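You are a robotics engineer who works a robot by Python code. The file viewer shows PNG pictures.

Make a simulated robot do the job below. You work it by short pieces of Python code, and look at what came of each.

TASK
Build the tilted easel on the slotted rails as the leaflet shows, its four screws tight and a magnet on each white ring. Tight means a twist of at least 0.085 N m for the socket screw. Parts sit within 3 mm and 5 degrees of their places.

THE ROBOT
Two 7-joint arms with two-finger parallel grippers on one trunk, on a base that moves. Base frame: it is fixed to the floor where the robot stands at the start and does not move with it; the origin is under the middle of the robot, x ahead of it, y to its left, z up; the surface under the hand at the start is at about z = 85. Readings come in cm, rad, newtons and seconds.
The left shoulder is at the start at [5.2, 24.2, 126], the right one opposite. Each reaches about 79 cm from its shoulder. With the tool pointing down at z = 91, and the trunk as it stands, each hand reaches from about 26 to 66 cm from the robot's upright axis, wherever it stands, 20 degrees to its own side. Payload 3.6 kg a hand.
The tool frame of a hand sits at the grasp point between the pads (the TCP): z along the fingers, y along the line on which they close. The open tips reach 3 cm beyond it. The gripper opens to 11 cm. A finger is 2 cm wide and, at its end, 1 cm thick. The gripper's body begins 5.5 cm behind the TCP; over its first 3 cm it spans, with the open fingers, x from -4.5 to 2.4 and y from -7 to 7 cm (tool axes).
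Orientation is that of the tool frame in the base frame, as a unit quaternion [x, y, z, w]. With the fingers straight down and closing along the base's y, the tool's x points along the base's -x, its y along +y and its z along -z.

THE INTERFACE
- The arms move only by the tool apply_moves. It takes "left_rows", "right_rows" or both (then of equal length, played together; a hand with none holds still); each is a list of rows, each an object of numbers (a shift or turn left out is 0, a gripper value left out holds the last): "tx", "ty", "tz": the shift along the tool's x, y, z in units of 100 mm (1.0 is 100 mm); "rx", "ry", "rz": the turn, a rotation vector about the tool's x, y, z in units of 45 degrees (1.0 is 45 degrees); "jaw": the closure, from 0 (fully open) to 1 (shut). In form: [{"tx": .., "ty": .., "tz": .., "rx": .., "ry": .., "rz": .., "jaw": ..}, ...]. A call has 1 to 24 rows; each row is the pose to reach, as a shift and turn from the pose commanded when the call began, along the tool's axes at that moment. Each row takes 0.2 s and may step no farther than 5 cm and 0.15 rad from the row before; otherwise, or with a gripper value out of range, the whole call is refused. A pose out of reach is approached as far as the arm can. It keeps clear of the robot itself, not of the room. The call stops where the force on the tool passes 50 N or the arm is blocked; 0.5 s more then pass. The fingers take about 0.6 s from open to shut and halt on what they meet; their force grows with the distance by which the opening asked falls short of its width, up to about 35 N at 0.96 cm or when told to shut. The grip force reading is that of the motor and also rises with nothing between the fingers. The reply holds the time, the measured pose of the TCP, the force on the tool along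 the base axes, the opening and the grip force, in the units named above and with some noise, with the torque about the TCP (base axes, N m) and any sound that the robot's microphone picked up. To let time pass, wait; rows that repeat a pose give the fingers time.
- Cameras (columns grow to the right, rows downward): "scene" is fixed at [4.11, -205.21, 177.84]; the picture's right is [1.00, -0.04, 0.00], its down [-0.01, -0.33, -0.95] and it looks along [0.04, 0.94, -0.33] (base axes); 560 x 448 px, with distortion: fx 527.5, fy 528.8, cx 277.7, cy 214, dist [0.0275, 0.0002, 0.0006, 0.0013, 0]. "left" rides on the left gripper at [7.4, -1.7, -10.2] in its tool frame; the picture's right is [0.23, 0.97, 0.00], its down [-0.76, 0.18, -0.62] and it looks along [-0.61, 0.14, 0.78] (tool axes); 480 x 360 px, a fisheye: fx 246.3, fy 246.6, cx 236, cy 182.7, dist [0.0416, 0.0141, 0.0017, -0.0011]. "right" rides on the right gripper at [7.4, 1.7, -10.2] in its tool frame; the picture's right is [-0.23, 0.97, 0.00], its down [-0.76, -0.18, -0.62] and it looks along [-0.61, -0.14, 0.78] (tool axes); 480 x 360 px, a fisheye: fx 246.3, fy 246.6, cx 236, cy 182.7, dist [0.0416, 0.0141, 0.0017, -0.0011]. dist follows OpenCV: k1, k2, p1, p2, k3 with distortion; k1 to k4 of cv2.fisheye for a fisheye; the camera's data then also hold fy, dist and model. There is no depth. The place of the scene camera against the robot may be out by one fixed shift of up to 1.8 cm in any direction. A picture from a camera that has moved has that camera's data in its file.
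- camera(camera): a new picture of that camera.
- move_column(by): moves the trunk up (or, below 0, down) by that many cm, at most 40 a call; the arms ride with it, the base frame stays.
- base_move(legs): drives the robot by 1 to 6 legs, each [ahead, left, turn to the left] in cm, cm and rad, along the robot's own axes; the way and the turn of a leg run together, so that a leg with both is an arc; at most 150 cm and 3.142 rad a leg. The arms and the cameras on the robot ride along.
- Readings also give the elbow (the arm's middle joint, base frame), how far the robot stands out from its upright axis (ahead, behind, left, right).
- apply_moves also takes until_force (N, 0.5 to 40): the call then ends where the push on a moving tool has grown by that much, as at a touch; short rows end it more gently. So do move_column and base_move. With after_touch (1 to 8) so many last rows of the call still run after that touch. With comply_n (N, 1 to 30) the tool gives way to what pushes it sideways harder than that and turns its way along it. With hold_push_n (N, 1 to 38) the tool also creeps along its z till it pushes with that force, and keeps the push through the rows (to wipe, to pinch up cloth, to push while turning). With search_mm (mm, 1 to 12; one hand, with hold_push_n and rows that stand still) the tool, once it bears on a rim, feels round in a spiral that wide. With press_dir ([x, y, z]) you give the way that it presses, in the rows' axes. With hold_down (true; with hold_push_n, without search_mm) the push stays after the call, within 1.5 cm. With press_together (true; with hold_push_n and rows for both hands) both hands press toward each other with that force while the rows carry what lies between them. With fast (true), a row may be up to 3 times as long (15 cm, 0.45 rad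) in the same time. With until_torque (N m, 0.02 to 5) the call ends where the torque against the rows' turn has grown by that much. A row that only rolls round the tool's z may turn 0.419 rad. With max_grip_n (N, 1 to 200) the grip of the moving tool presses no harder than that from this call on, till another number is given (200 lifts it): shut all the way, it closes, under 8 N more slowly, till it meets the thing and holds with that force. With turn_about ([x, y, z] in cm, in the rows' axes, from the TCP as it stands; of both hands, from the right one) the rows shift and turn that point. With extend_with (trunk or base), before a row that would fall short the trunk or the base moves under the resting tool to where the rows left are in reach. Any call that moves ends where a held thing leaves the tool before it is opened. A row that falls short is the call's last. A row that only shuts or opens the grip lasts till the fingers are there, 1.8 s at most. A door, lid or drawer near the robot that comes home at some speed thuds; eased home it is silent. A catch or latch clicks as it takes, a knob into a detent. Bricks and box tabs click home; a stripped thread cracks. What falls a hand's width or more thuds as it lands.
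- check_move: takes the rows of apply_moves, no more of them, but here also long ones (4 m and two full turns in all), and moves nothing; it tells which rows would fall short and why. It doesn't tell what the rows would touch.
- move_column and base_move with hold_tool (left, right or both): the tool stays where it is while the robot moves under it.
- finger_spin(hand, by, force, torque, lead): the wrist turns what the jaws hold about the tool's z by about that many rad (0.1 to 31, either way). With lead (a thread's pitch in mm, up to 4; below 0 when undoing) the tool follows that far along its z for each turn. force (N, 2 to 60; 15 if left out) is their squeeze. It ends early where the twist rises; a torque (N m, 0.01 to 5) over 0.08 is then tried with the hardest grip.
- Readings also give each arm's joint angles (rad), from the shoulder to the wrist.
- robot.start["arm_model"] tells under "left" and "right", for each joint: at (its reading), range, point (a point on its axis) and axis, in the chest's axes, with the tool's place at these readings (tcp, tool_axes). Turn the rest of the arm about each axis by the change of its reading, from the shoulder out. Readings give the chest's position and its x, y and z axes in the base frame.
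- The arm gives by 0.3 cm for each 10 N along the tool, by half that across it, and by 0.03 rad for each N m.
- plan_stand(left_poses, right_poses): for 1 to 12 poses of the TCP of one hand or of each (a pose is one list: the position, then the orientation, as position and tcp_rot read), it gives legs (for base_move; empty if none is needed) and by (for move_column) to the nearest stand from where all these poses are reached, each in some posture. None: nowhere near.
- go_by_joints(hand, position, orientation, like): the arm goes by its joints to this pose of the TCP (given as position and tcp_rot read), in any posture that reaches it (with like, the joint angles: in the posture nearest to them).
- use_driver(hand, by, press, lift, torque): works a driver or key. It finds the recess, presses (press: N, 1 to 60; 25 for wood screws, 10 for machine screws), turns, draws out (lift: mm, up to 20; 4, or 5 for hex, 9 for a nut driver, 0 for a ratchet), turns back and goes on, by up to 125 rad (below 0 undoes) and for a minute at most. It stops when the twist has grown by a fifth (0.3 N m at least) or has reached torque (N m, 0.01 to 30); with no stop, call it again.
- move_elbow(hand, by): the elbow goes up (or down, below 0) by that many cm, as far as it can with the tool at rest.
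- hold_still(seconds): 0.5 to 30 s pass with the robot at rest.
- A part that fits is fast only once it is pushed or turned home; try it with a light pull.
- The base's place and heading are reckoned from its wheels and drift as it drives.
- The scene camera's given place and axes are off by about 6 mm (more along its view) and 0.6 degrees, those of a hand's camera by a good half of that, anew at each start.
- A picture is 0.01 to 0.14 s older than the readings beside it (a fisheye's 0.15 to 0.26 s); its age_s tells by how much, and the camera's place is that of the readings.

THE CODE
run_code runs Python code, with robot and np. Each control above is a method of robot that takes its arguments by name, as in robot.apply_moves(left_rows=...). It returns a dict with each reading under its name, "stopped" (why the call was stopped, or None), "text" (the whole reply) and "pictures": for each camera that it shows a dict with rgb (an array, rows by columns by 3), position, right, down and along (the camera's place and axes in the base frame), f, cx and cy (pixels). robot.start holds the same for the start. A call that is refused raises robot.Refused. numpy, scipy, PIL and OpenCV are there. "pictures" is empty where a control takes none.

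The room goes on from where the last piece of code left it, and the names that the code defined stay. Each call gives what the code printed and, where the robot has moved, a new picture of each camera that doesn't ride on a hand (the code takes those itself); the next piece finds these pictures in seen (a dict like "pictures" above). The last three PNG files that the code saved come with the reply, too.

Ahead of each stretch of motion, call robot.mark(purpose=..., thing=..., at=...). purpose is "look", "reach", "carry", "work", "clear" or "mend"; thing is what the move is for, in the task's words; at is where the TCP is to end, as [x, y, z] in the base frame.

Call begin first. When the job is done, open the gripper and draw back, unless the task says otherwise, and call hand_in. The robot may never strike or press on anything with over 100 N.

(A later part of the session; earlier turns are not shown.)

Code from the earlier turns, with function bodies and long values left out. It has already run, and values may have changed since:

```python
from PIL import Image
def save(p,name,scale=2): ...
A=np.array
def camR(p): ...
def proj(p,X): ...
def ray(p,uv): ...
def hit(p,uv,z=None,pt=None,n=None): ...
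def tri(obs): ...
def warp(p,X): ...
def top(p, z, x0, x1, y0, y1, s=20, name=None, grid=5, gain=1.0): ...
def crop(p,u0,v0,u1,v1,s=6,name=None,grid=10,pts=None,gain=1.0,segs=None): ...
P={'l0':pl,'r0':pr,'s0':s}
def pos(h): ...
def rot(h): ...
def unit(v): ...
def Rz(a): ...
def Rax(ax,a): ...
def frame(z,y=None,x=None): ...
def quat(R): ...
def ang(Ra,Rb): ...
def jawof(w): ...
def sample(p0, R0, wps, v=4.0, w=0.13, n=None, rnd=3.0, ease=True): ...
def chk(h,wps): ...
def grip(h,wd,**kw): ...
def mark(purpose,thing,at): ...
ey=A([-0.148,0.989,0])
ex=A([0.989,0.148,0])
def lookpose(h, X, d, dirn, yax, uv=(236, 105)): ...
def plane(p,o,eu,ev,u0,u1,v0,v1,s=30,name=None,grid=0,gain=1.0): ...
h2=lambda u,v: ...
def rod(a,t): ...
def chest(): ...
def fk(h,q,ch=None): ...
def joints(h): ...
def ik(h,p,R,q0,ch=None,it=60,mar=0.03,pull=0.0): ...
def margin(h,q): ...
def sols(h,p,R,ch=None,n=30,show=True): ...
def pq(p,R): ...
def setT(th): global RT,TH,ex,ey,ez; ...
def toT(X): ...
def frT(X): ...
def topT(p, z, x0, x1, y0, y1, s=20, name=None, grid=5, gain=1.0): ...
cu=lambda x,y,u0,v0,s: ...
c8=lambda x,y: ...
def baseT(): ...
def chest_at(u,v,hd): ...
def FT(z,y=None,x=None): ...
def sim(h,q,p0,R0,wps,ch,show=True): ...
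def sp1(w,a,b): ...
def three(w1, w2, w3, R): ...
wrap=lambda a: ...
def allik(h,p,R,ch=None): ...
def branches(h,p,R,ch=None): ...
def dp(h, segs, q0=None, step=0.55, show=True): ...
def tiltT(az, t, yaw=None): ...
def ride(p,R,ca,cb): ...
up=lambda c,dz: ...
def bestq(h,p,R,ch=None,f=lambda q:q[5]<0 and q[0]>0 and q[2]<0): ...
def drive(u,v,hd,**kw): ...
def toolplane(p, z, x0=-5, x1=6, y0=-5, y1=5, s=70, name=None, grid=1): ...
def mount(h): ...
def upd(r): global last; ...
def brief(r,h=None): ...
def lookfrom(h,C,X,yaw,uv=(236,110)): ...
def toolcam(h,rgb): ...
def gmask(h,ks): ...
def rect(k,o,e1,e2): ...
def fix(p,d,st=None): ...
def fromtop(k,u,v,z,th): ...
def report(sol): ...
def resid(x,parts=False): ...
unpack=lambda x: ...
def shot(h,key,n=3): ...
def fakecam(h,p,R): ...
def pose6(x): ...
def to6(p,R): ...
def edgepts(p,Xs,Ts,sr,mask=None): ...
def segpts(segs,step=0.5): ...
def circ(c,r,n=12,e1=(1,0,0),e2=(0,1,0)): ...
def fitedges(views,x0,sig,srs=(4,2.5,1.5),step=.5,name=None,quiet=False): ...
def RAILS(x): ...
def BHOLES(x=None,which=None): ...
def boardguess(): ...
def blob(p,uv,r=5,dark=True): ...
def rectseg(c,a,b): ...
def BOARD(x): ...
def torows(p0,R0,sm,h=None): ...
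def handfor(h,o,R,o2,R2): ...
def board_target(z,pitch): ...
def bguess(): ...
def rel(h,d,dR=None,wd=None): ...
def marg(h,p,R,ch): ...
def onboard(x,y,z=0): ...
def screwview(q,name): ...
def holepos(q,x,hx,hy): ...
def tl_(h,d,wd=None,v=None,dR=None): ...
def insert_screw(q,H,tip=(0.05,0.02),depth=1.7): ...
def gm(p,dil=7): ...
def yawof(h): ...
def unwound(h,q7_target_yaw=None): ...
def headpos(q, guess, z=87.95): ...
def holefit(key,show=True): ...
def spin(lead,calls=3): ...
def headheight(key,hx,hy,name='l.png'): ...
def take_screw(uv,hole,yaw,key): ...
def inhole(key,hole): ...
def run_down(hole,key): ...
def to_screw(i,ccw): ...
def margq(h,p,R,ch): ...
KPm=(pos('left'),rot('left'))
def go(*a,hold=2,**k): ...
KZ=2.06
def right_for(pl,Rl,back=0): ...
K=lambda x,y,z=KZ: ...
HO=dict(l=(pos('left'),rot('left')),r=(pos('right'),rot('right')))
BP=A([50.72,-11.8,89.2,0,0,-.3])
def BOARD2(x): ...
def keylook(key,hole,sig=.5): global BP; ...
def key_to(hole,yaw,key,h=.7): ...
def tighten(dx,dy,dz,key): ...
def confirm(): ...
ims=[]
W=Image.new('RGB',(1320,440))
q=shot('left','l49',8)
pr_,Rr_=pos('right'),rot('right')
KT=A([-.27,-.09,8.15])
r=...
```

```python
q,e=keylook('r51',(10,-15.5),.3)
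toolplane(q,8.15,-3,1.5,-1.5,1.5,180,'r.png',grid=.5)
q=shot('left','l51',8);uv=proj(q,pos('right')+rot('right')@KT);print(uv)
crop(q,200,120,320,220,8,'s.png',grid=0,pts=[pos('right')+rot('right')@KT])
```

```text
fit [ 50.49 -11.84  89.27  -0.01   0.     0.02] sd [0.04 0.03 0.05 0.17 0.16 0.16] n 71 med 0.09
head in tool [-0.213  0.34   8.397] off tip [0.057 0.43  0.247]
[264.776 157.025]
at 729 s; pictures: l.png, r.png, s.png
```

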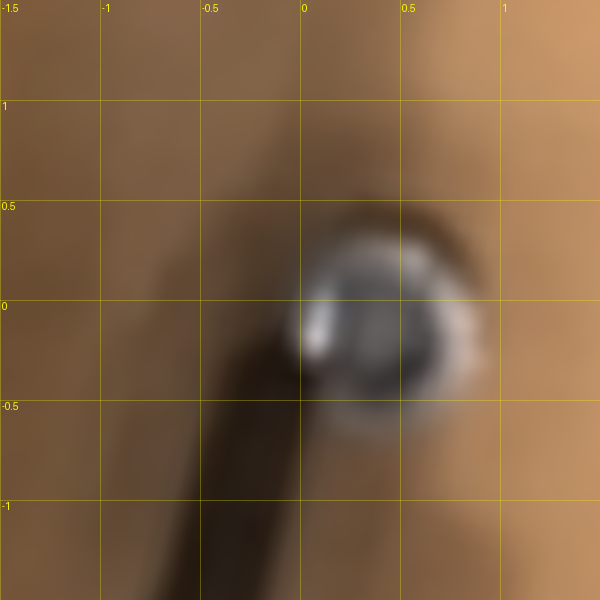

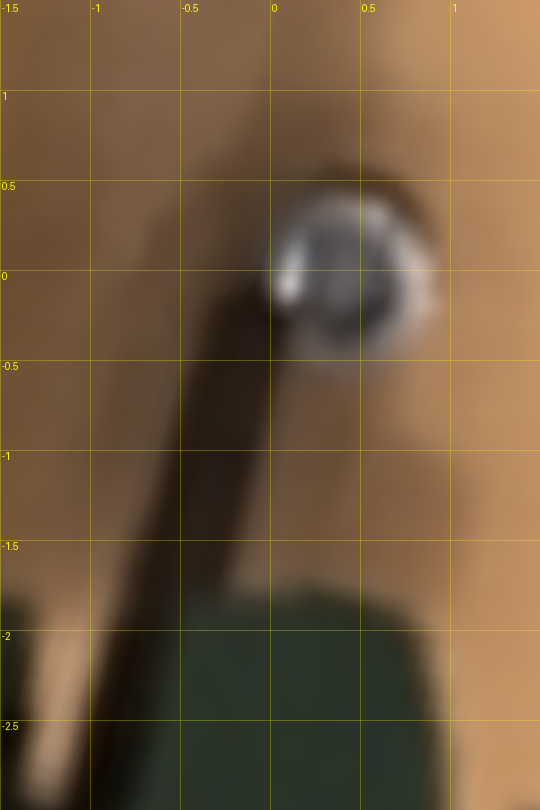

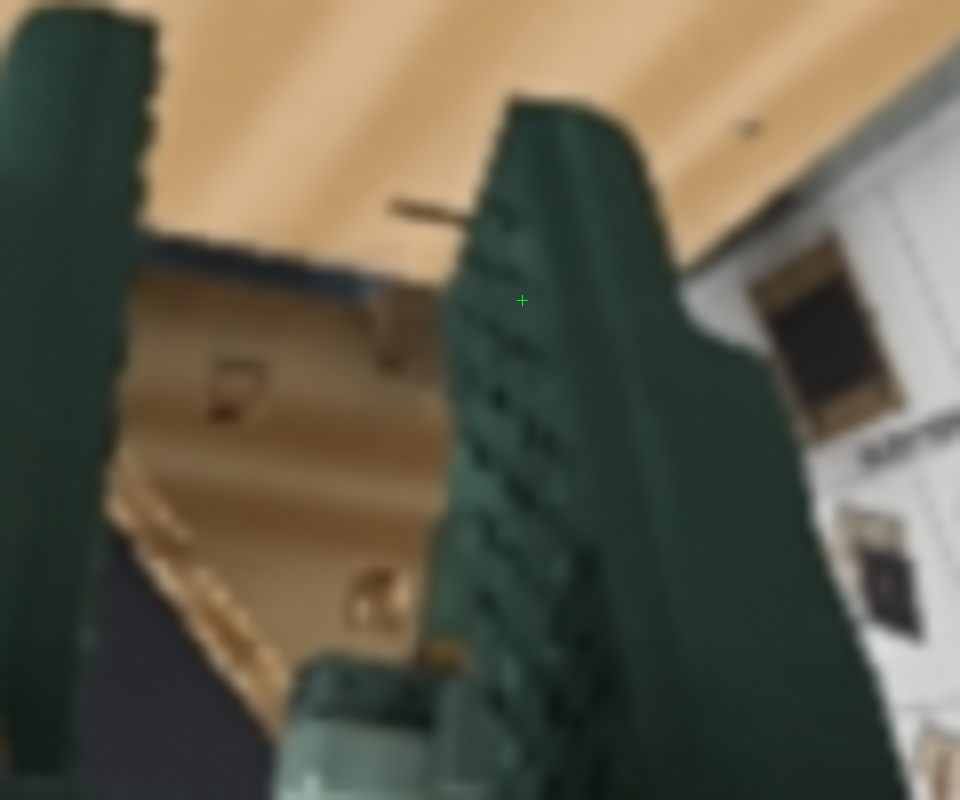

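```python
KT=A([-.31,-.1,8.15]);mark('mend','hex key',pos('right'))
go(right=[tl_('right',[.12,.5,-.15])],v=.4)
q,e=keylook('r52',(10,-15.5),.3)
```

```text
t=729.7 stop=None
 r T[ 60.37 -27.15  98.36] z=[ 0.002 -0.051 -0.999] y=[-1.     0.008 -0.003] F=[-0.1 -0.3 -0.4] M=[ 0.02 -0.01 -0.01] w=0.46 g=35.4 q=[ 1.23  0.82 -1.23  1.45  1.88 -1.95 -0.25] 
  err right [ 0.04  0.07 -0.06] 0.2 deg
fit [ 50.68 -11.59  89.28  -0.03   0.06  -0.63] sd [0.04 0.03 0.05 0.17 0.16 0.16] n 70 med 0.08
head in tool [-0.384 -0.115  8.475] off tip [-0.074 -0.015  0.325]
at 730 s; pictures: scene, s.png, l.png
```

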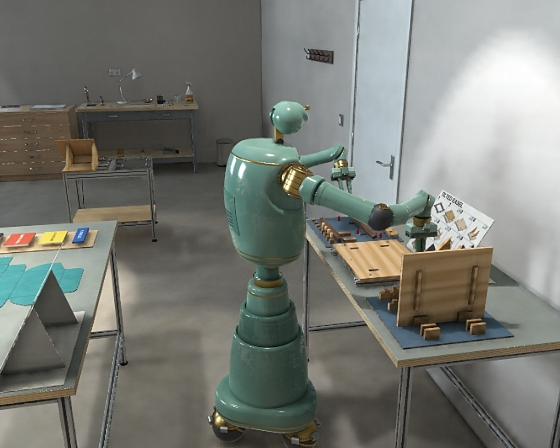

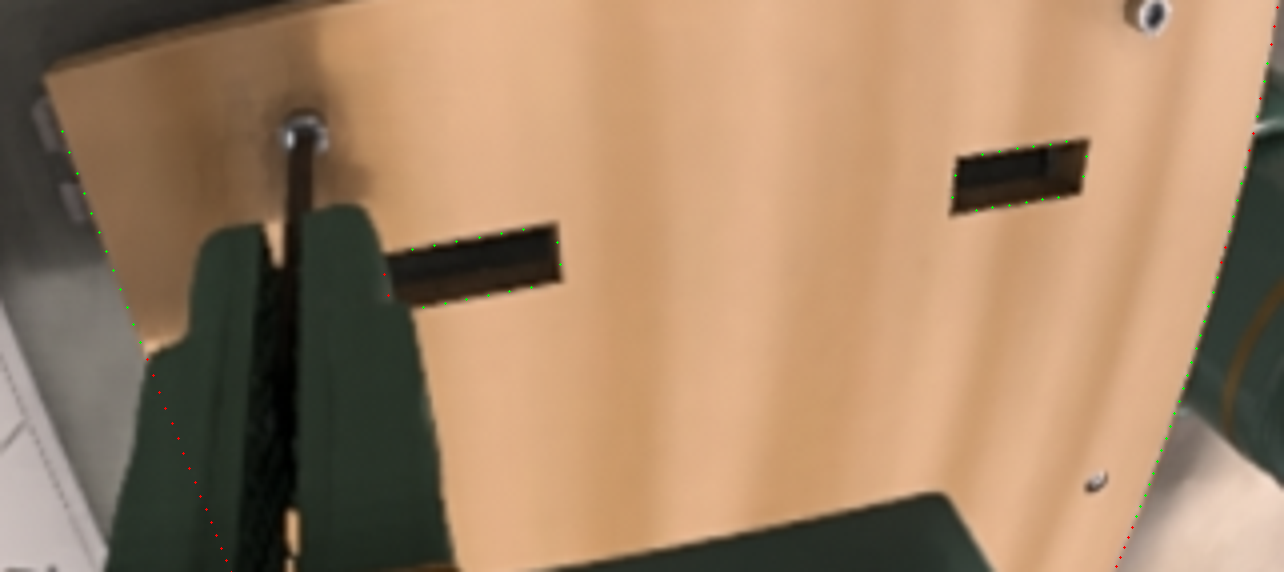

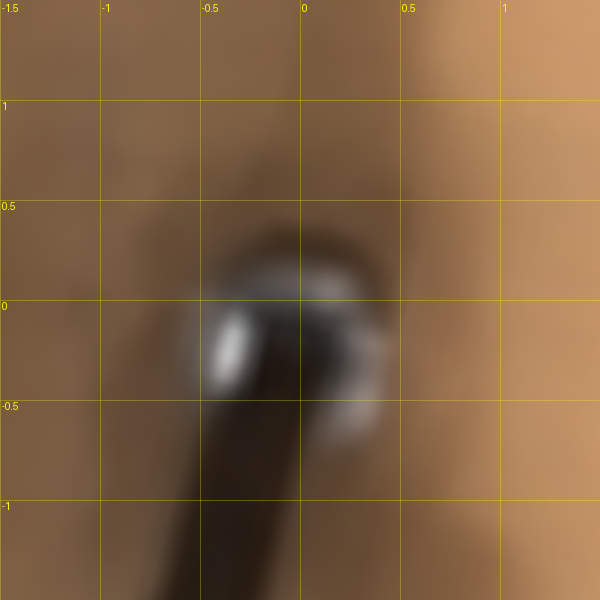

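```python
def turn_key(degs,push,tq,lead=3):
    ax=rot('right').T@A([0,0,-1.]);y0=yawof('right')
    rows=[dict(tx=0.)]*lead+[dict(zip(('rx','ry','rz'),map(float,ax*a/45))) for a in degs]
    r=upd(robot.apply_moves(right_rows=rows,hold_push_n=push,press_dir=ax.tolist(),turn_about=KT.tolist(),until_torque=tq));brief(r,'right');print('turned',(y0-yawof('right')+180)%360-180);return r
mark('work','screw',pos('right')-[0,0,.7])
go(right=[tl_('right',[-.01,.03,.2])],v=.3,hold=0,quiet=True)
r=turn_key(np.arange(4,81,4.),5,0.18,4)
q=shot('right','r53',4);crop(q,195,75,295,205,6,'r.png',grid=0,gain=1.2)
```

```text
t=738.4 stop=stopped in row 24 (right hand): the torque grew by the amount asked; the commanded pose is now the measured one
 r T[ 60.62 -27.11  97.82] z=[-0.054 -0.027 -0.998] y=[-0.234  0.972 -0.013] F=[-1.2 -0.3  1.4] M=[-0.07  0.05  0.06] w=0.46 g=34.5 q=[ 1.32  0.81 -1.36  1.37  1.96 -1.88  1.01] stopped in row 24 (right hand): the torque grew by the amount asked; the commanded pose is now the measured one
turned 76.07555310189287
at 738 s; pictures: scene, r.png
```

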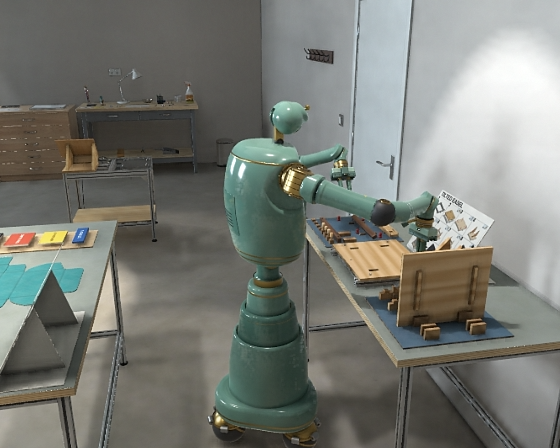

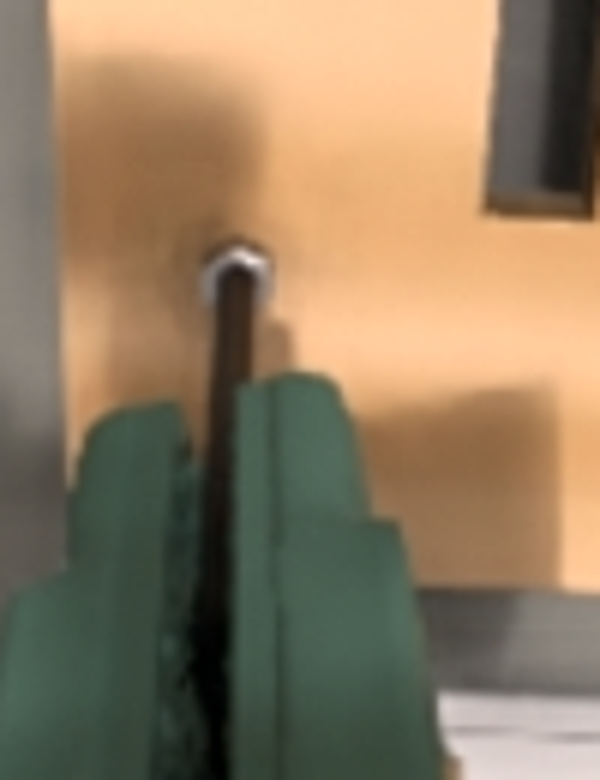

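```python
r=turn_key(np.arange(2,31,2.),6,0.15,2)
```

```text
t=741.7 stop=stopped in row 9 (right hand): the torque grew by the amount asked; the commanded pose is now the measured one
 r T[ 60.69 -27.15  97.93] z=[-0.058 -0.017 -0.998] y=[-0.023  1.    -0.016] F=[-1.3  0.3  0.9] M=[-0.03  0.04  0.12] w=0.47 g=35.4 q=[ 1.33  0.81 -1.38  1.36  1.98 -1.87  1.21] stopped in row 9 (right hand): the torque grew by the amount asked; the commanded pose is now the measured one
turned 12.224317159958304
at 742 s; pictures: scene
```

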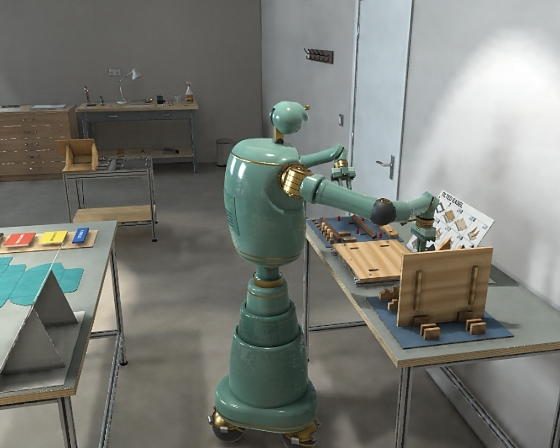

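```python
pr0,Rr0=HO['r'];dR=Rax([0,1,0],2.6);piv=A([0.08,0,.8])
Rr1=Rr0@dR;pr1=pr0+Rr0@piv-Rr1@piv
pl0,Rl0=HO['l'];lpre=(pl0-Rl0[:,2]*4,Rl0,2.4)
mark('carry','hex key',pr1)
go(right=[rel('right',[0,0,.2],Rz(1.2)),rel('right',[0,0,2],Rz(1.2))],v=.5,hold=0,quiet=True)
go(right=[(frT([56,-14,106]),tiltT(90,15,0)),(pr1,Rr1)],left=[lpre])
q=shot('left','l53',4);pr_,Rr_=pos('right'),rot('right');pl_,Rl_=pos('left'),rot('left')
a=toolplane(q,KZ+4,-7,5,-2,4,70,grid=1);b=plane(shot('right','r54',4),pr_,Rr_[:,1],-Rr_[:,2],-3,4,-10,2,70,grid=1,gain=1.3)
W=Image.new('RGB',(910,840));W.paste(a,(0,0));W.paste(b,(420,0));W.save('s.png')
for z in(2,8.15): print(Rl_.T@(pr_+Rr_@A([.08-(z-.8)*.052,0,z])-pl_))
```

```text
t=745.7 stop=None
 l T[ 49.74  13.65 109.78] z=[ 0.    -0.705 -0.709] y=[ 1.    -0.001  0.002] F=[-0.2 -0.4  0.1] M=[-0.    0.03  0.  ] w=2.39 g=0.0 q=[ 1.03  0.64 -0.81  1.79  2.18 -1.68 -0.23]
 r T[ 49.95   6.15 108.88] z=[-0.048  0.708 -0.705] y=[0.002 0.706 0.708] F=[ 0.7 -0.1  0.5] M=[-0.01  0.02 -0.01] w=0.46 g=34.8 q=[ 1.24  0.52 -1.18  1.81  1.89 -1.26  1.58] 
  err left [ 0.08 -0.05  0.03] 0.3 deg
  err right [-0.02  0.15  0.16] 0.2 deg
[-2.679  0.098  5.928]
[3.479 0.108 5.933]
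at 746 s; pictures: scene, s.png
```

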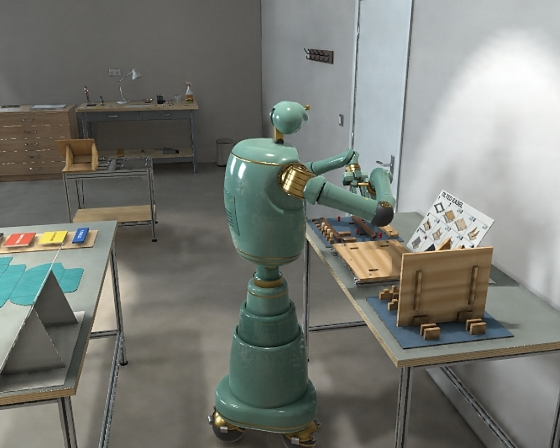

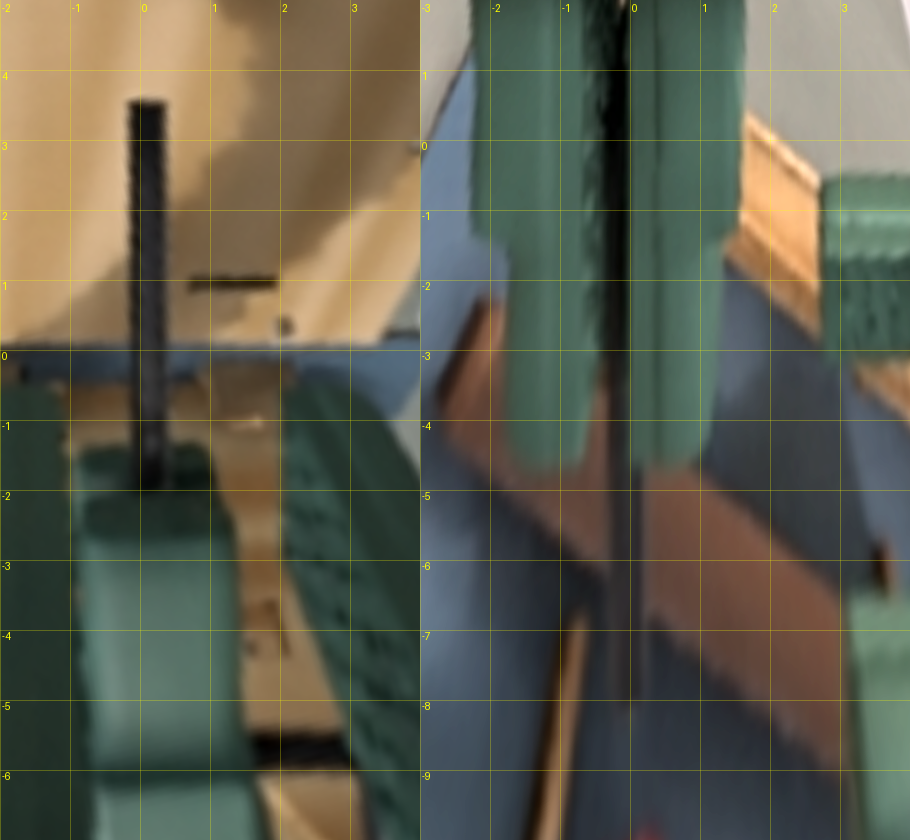

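```python
t=tl_('left',[.05,.1,3.87]);mark('reach','hex key',t[0])
go(left=[t],v=1.5,hold=0,quiet=True);grip('left',0,max_grip_n=14)
mark('clear','hex key',pos('right')-rot('right')[:,2]*5.5)
go(right=[tl_('right',[0,0,0],2.4),tl_('right',[0,0,-5.5],2.4)],v=2,ease=False,hold=0,quiet=True)
rp=(frT([47,-35,116]),tiltT(-25,28,0),4.0)
mark('carry','hex key',KPm[0])
go(left=[(frT([48,18,100]),tiltT(-90,18,-90.8)),(KPm[0]+[0,0,1.5],KPm[1])],right=[rp],v=3.5)
q=shot('left','l55',4);toolplane(q,2.06,-7,5,-2,5,70,'l.png',grid=1);save(shot('right','r55',5),'r.png')
```

```text
t=748.2 stop=None
 l T[ 49.72  10.9  106.97] z=[-0.005 -0.704 -0.71 ] y=[ 1.    -0.004 -0.004] F=[ 2.5  1.4 -0.9] M=[0.05 0.06 0.14] w=0.51 g=18.1 q=[ 0.98  0.57 -0.84  1.76  2.08 -1.64 -0.24] 
t=752.1 stop=None
 l T[46.43 21.66 90.68] z=[ 0.001 -0.007 -1.   ] y=[ 1.    -0.009  0.001] F=[ 0.3  0.1 -0.4] M=[-0.01  0.    0.01] w=0.51 g=14.2 q=[ 0.96  0.65 -1.21  1.78  1.66 -1.93 -0.03]
 r T[ 47.19 -34.82 115.87] z=[ 0.424 -0.193 -0.885] y=[ 0.04   0.98  -0.194] F=[0.1 0.3 0.4] M=[ 0.01 -0.01 -0.03] w=4.01 g=0.1 q=[ 1.57  1.47 -1.25  2.36  1.93 -2.04  1.62] 
  err left [ 0.34  0.03 -0.32] 0.4 deg
  err right [ 0.19  0.18 -0.13] 0.4 deg
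at 752 s; pictures: scene, l.png, r.png
```

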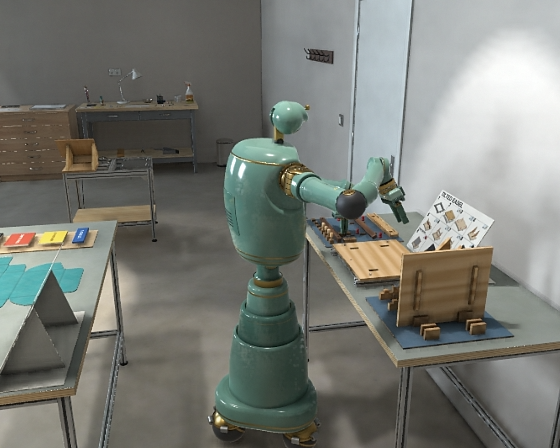

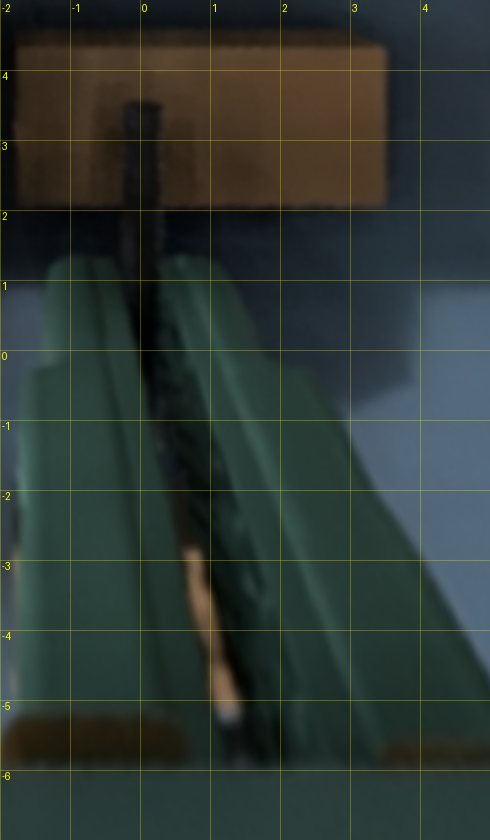

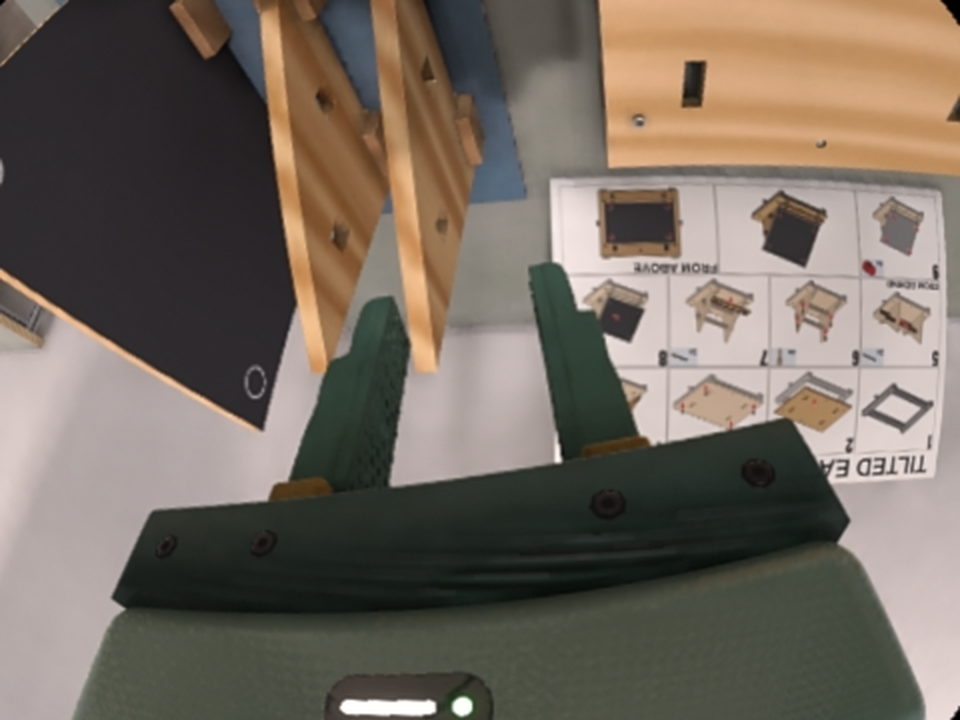

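```python
go(left=[(KPm[0]+[0,0,-.1],KPm[1])],v=.5,hold=0,until_force=2.5)
mark('clear','hex key',frT([51,21,103]))
lo=(frT([51,21,103]),tiltT(-90,42,-90),11)
go(left=[(pos('left'),None,1.9),(pos('left')+[0,0,4],None,1.9,2)],ease=False,hold=0,quiet=True)
q=shot('left','l56',3);save(q,'r.png')
go(left=[lo])
q=shot('left','l57',5);save(q,'l.png')
xb=fitedges([(q,BOARD2,gm(q))],BP,[.4,.4,.15,.2,.2,.4],srs=(3,2,1.5))
```

```text
t=753.7 stop=stopped in row 4 (left hand): the force on the tool changed by as much as was asked; the commanded pose now lies on the row's line, as far along as the tool got
 l T[45.99 21.66 89.51] z=[ 0.002  0.    -1.   ] y=[ 1.    -0.01   0.002] F=[0.2 0.3 0.7] M=[0.04 0.05 0.01] w=0.51 g=14.5 q=[ 0.94  0.64 -1.22  1.78  1.62 -1.91 -0.04] stopped in row 4 (left hand): the force on the tool changed by as much as was asked; the commanded pose now lies on the row's line, as far along as the tool got
  err left [-0.1   0.02  0.12] 0.1 deg
t=756.6 stop=None
 l T[ 51.06  21.14 103.07] z=[ 0.002 -0.668 -0.744] y=[ 1.    -0.003  0.004] F=[ 0.3 -0.6 -0.6] M=[-0.04  0.02 -0.01] w=10.93 g=0.1 q=[ 0.94  0.74 -0.82  1.63  2.2  -1.67 -0.52] 
  err left [0.06 0.14 0.07] 0.3 deg
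fit [ 50.53 -11.69  89.26   0.02  -0.02  -0.71] sd [0.03 0.08 0.02 0.09 0.13 0.11] n 169 med 0.09
at 757 s; pictures: scene, r.png, l.png
```

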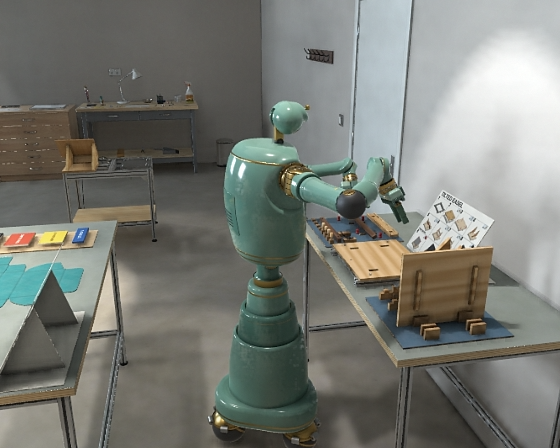

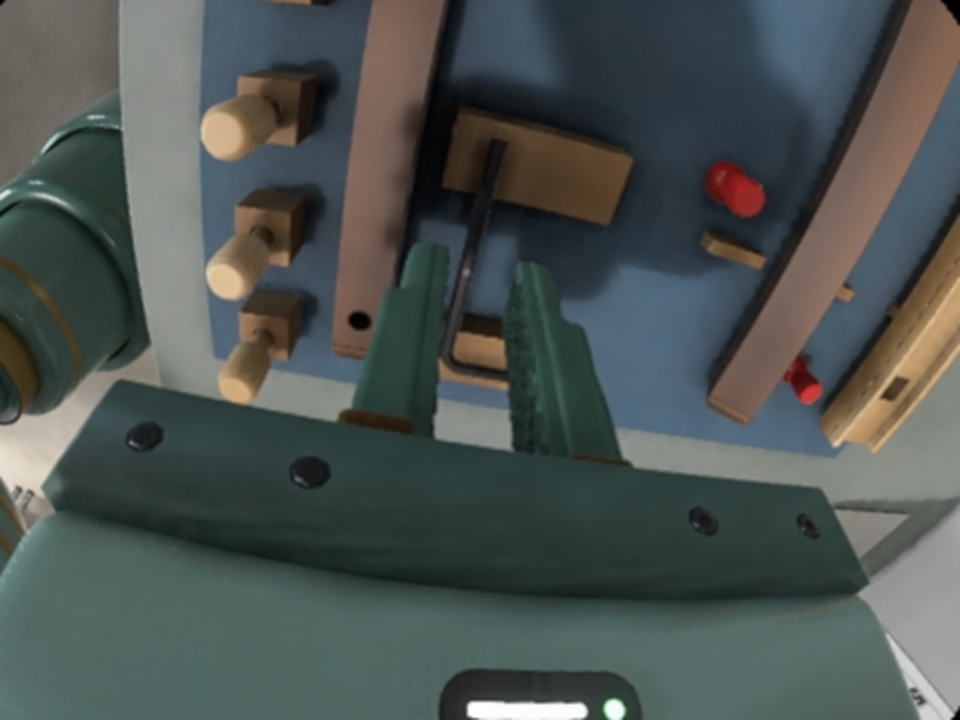

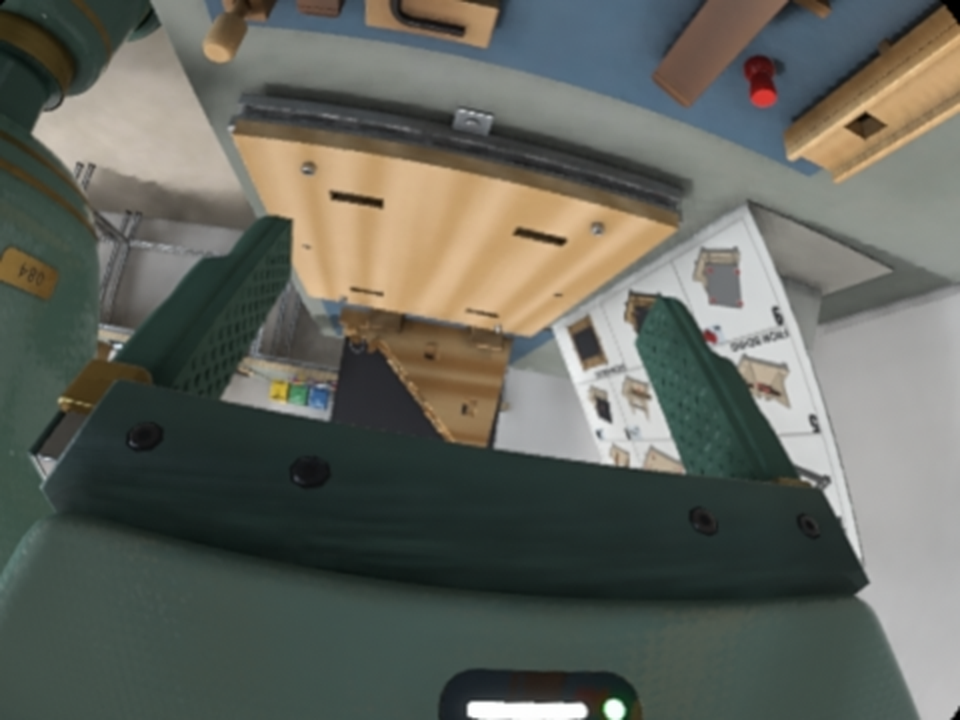

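```python
r55=P['r55']
for nm,a,b in [('s1 top',(631,256),(426,372)),('s2 top',(503,259),(318,372))]:
    X,e=tri([(P['r4'],h2(*a)),(r55,h2(*b))]);print(nm,toT(X),e)
print(toT(hit(r55,[h2(426,372),h2(318,372)],z=109)))
plane(P['r0'],frT([0,-42.0,0]),ex,ez,37,68,84,112,36,'r.png',grid=1)
plane(P['l57'],frT([0,-42.4,0]),ex,ez,37,68,84,112,36,'l.png',grid=1)
plane(P['r6'],frT([0,-43.2,0]),ex,ez,37,68,84,112,36,'s.png',grid=1)
```

```text
s1 top [ 62.978 -42.1   109.158] [array([-2.6, -2.4]), array([2.5, 2. ])]
s2 top [ 62.672 -49.852 109.213] [array([-3.3, -3. ]), array([3.2, 2.3])]
[[ 62.692 -42.362 109.   ]
 [ 62.363 -50.248 109.   ]]
at 757 s; pictures: r.png, l.png, s.png
```

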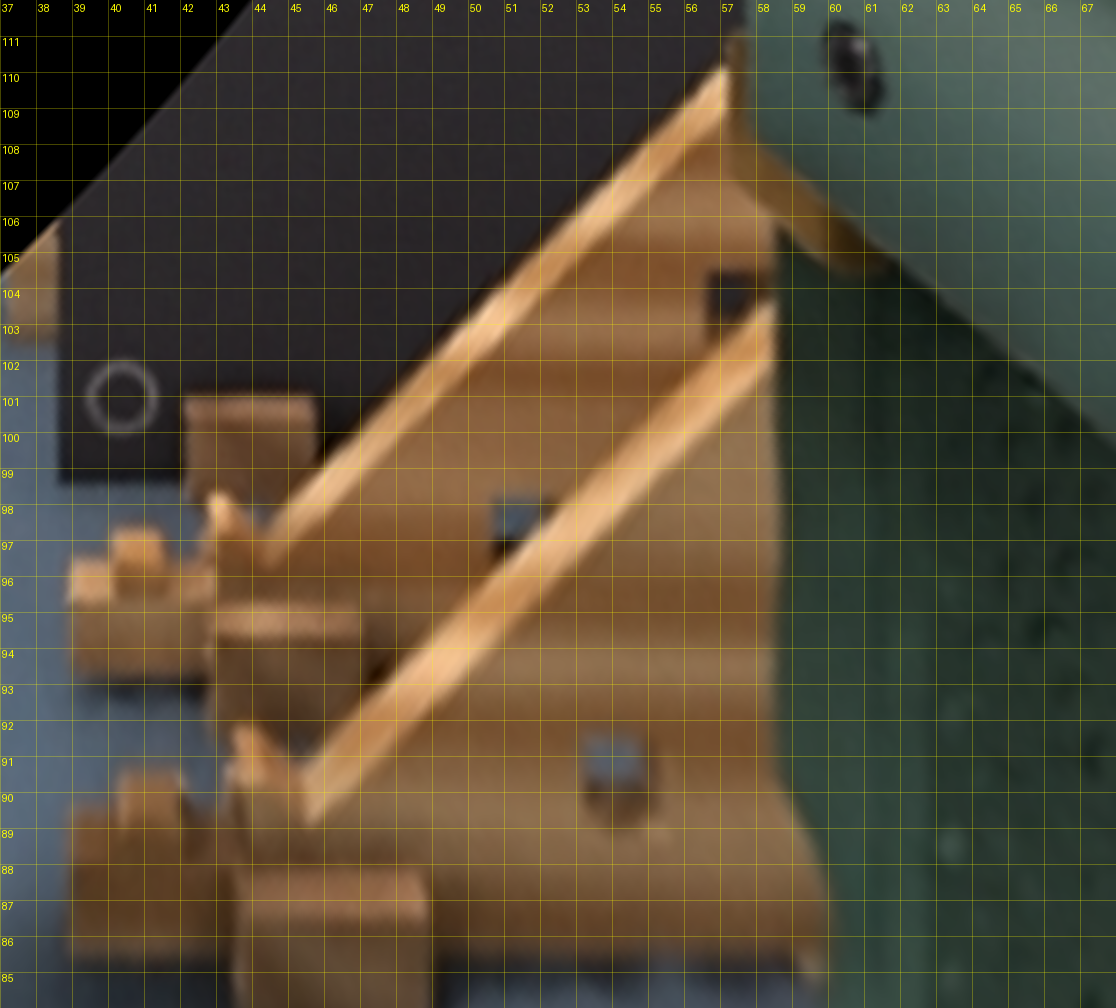

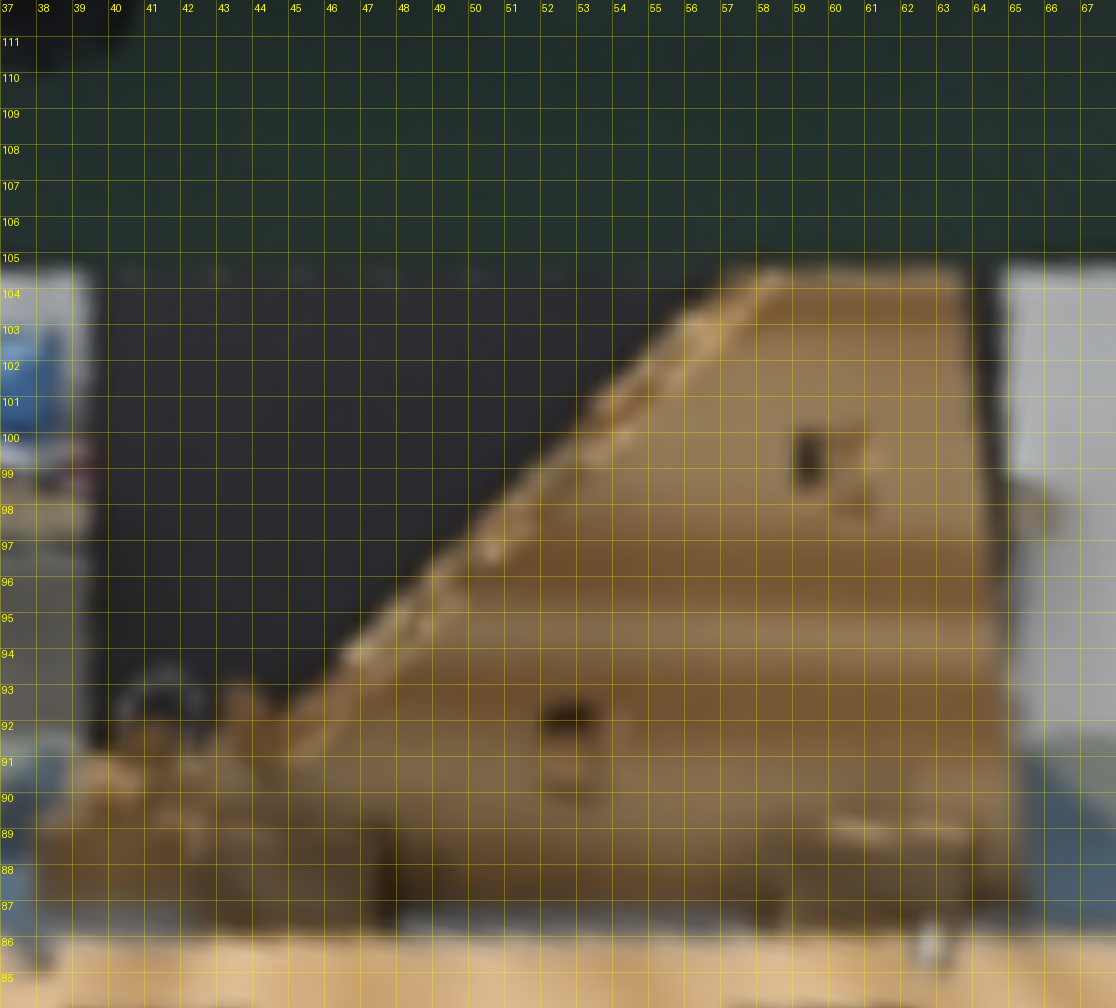

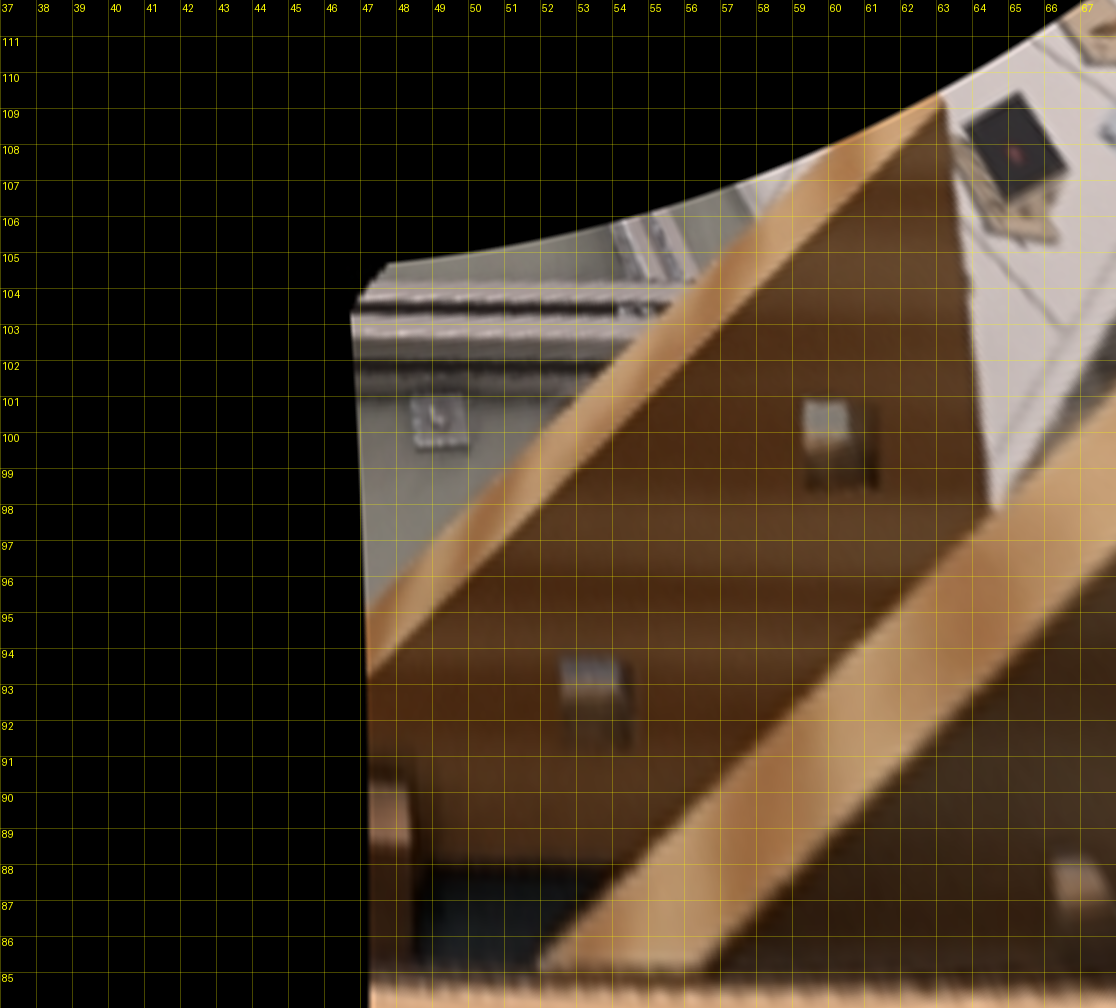

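```python
es=unit(ex+ez);en=unit(-ex+ez)
plane(r55,frT([55,0,100.1]),-ey,es,37,55,-12,15,40,'r.png',grid=1);print(toT(r55['position']))
plane(r55,frT([0,-41.6,0]),ex,ez,44,68,84,112,32,'l.png',grid=1)
```

```text
[ 36.073 -31.328 121.233]
at 757 s; pictures: r.png, l.png
```

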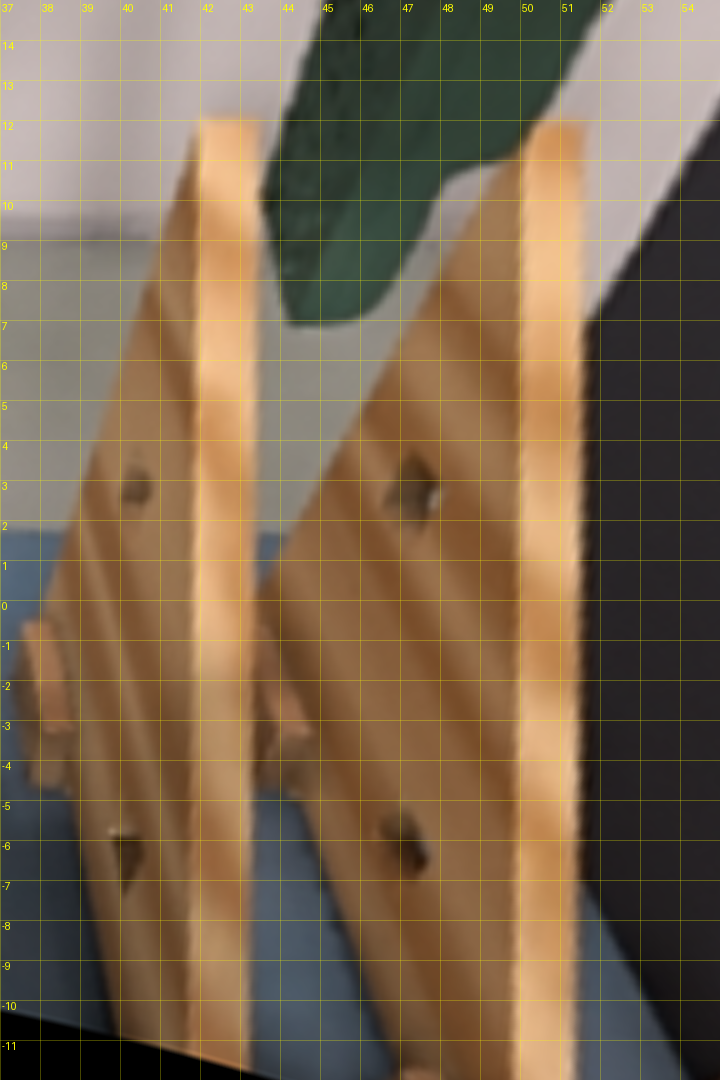

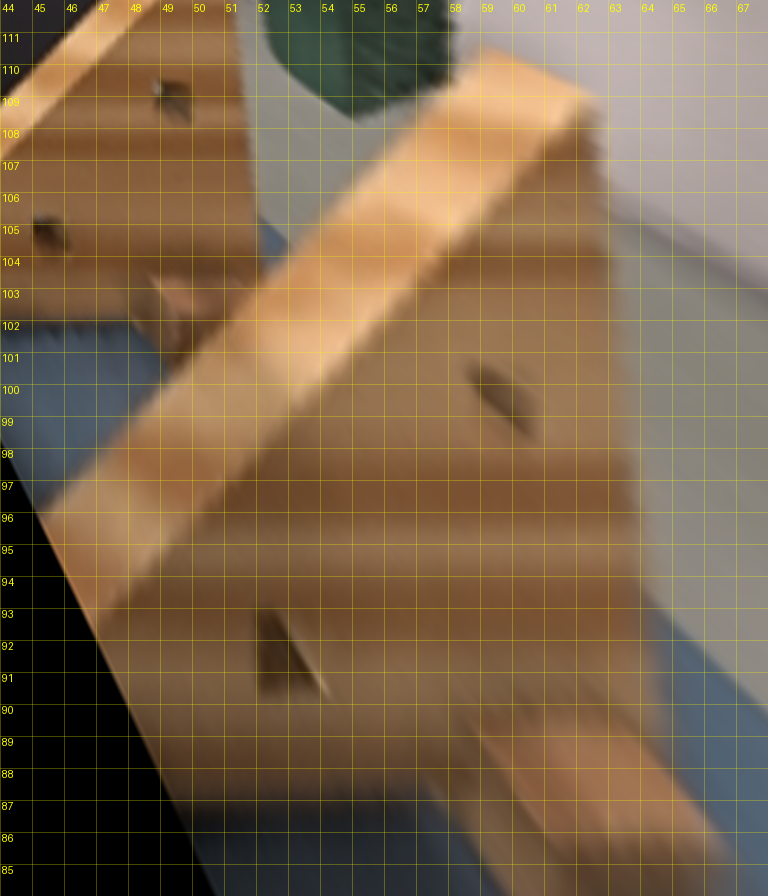

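```python
Rs=RT@Rz(-.7)@RT.T@tiltT(0,30,0);G1=frT([55.55,-42.55,98.3])
pL,RL=lookfrom('left',[50,4,104],[50.7,-23.1,90],-90,uv=(236,125));print(toT(pL),toT(RL[:,2]))
a=chk('right',[(G1-Rs[:,2]*8,Rs),(G1,Rs)]);b=chk('left',[(pL,RL)])
if 'every row' in a['text'] and 'every row' in b['text']:
    mark('reach','side panel',G1)
    go(right=[(G1-Rs[:,2]*7,Rs,4.0),(G1,Rs,4.0,2.5)],left=[(pL,RL)])
    q=shot('right','r58',4);save(q,'r.png');toolplane(q,-1.8,-3,6,-3,3,80,'s.png',grid=.5)
    q=shot('left','l58',6);save(q,'l.png');xb=fitedges([(q,BOARD2,gm(q))],BP,[.4,.4,.15,.2,.2,.4],srs=(3,2,1.5))
```

```text
[ 50.133  -8.201 100.404] [ 0.02  -0.609 -0.793]
right 3 rows: every row is in reach
left 4 rows: every row is in reach
t=759.2 stop=None
 l T[ 50.31  -8.45 100.4 ] z=[ 0.021 -0.609 -0.793] y=[ 0.976 -0.158  0.147] F=[-0.  -0.2  0.8] M=[ 0.02 -0.01  0.03] w=10.93 g=0.0 q=[ 1.02  0.05 -1.1   1.46  1.61 -1.5  -0.3 ]
 r T[ 55.65 -42.62  98.31] z=[ 0.501 -0.003 -0.866] y=[0.01  1.    0.002] F=[ 0.4  0.5 -0.4] M=[-0.01  0.01  0.01] w=4.01 g=0.1 q=[ 1.21  1.47 -1.49  1.87  1.31 -0.94  0.97] 
  err left [ 0.18 -0.25 -0.  ] 0.2 deg
  err right [ 0.1  -0.07  0.01] 0.2 deg
fit [ 50.63 -11.7   89.31   0.07   0.06  -0.75] sd [0.04 0.07 0.01 0.11 0.14 0.12] n 119 med 0.07
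at 759 s; pictures: scene, r.png, s.png, l.png
```

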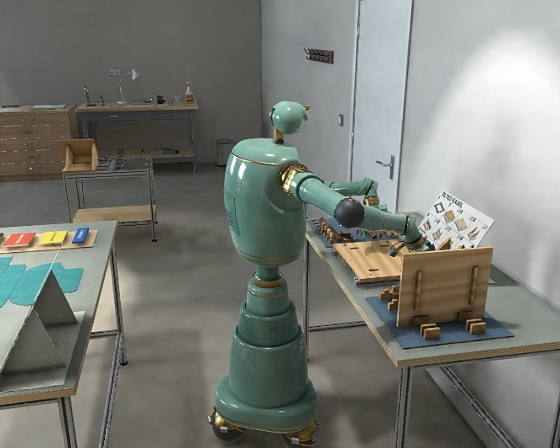

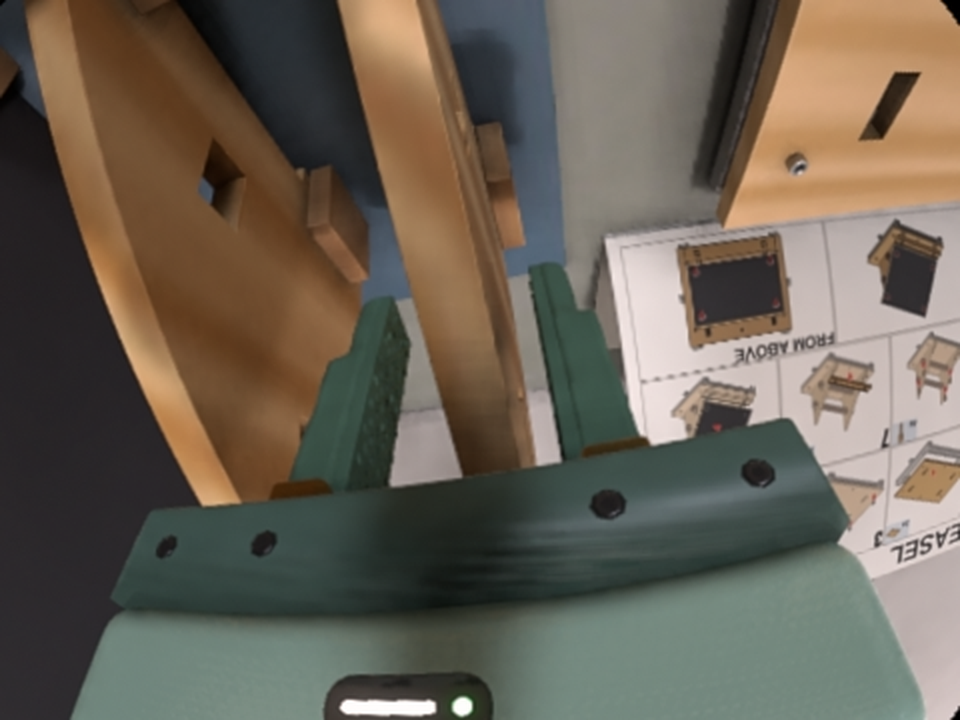

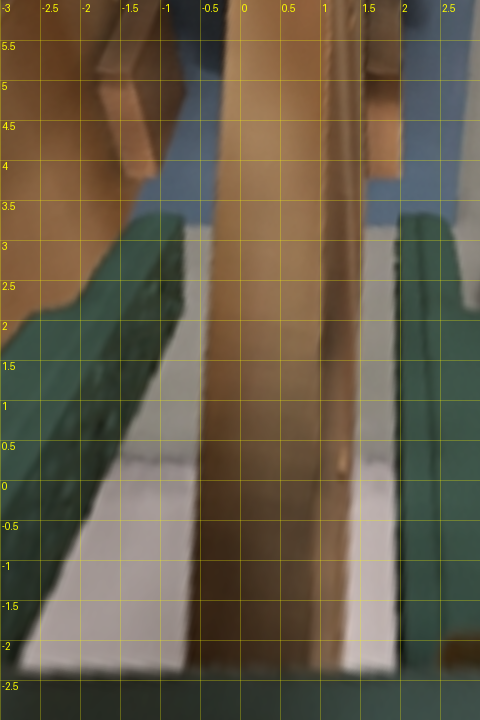

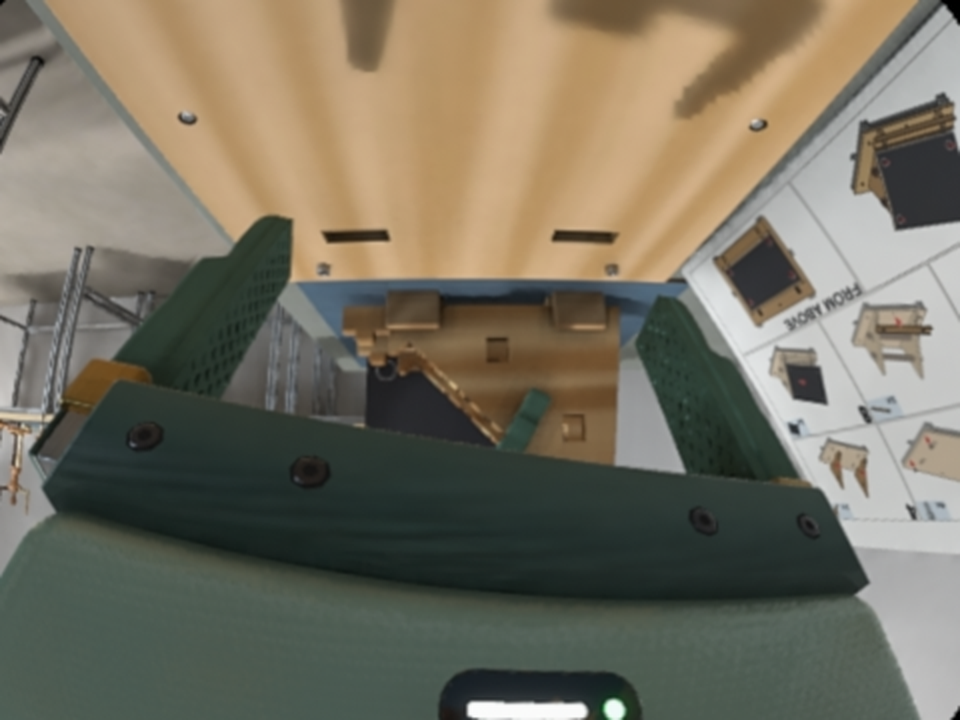

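```python
go(right=[tl_('right',[0,.22,0],2.2)],hold=0,quiet=True);grip('right',0,max_grip_n=200)
GS=(pos('right'),rot('right'))
t=frT([53.2,-23.2,104.4]);mark('carry','side panel',t-[0,0,2.5])
go(right=[(pos('right')+[0,0,5],None,None,2),(pos('right')+[0,0,7.2]+ey*2,None,None,2.5),(t,Rs)],v=3)
q=shot('left','l59',6);save(q,'l.png');save(shot('right','r59',4),'r.png')
o=pos('right')+rot('right')[:,1]*.75;plane(q,o*[1,1,0]-ex*(o@ex),ex,ez,34,66,87,103,42,'s.png',grid=1)
```

```text
t=760.6 stop=None
 r T[ 55.7  -42.36  98.28] z=[ 0.5   -0.001 -0.866] y=[0.007 1.    0.002] F=[-0.5  0.2  0.4] M=[0.08 0.03 0.  ] w=1.47 g=34.5 q=[ 1.21  1.47 -1.49  1.87  1.31 -0.95  0.97] 
t=763.4 stop=None
 r T[ 53.17 -23.3  104.47] z=[ 0.501 -0.011 -0.865] y=[ 0.018  1.    -0.002] F=[ 0.1  0.5 -2.1] M=[0.02 0.01 0.01] w=1.48 g=35.1 q=[ 1.41  1.14 -1.5   2.24  1.37 -1.61  1.77] 
  err right [-0.03 -0.1   0.07] 0.3 deg
at 763 s; pictures: scene, l.png, r.png, s.png
```

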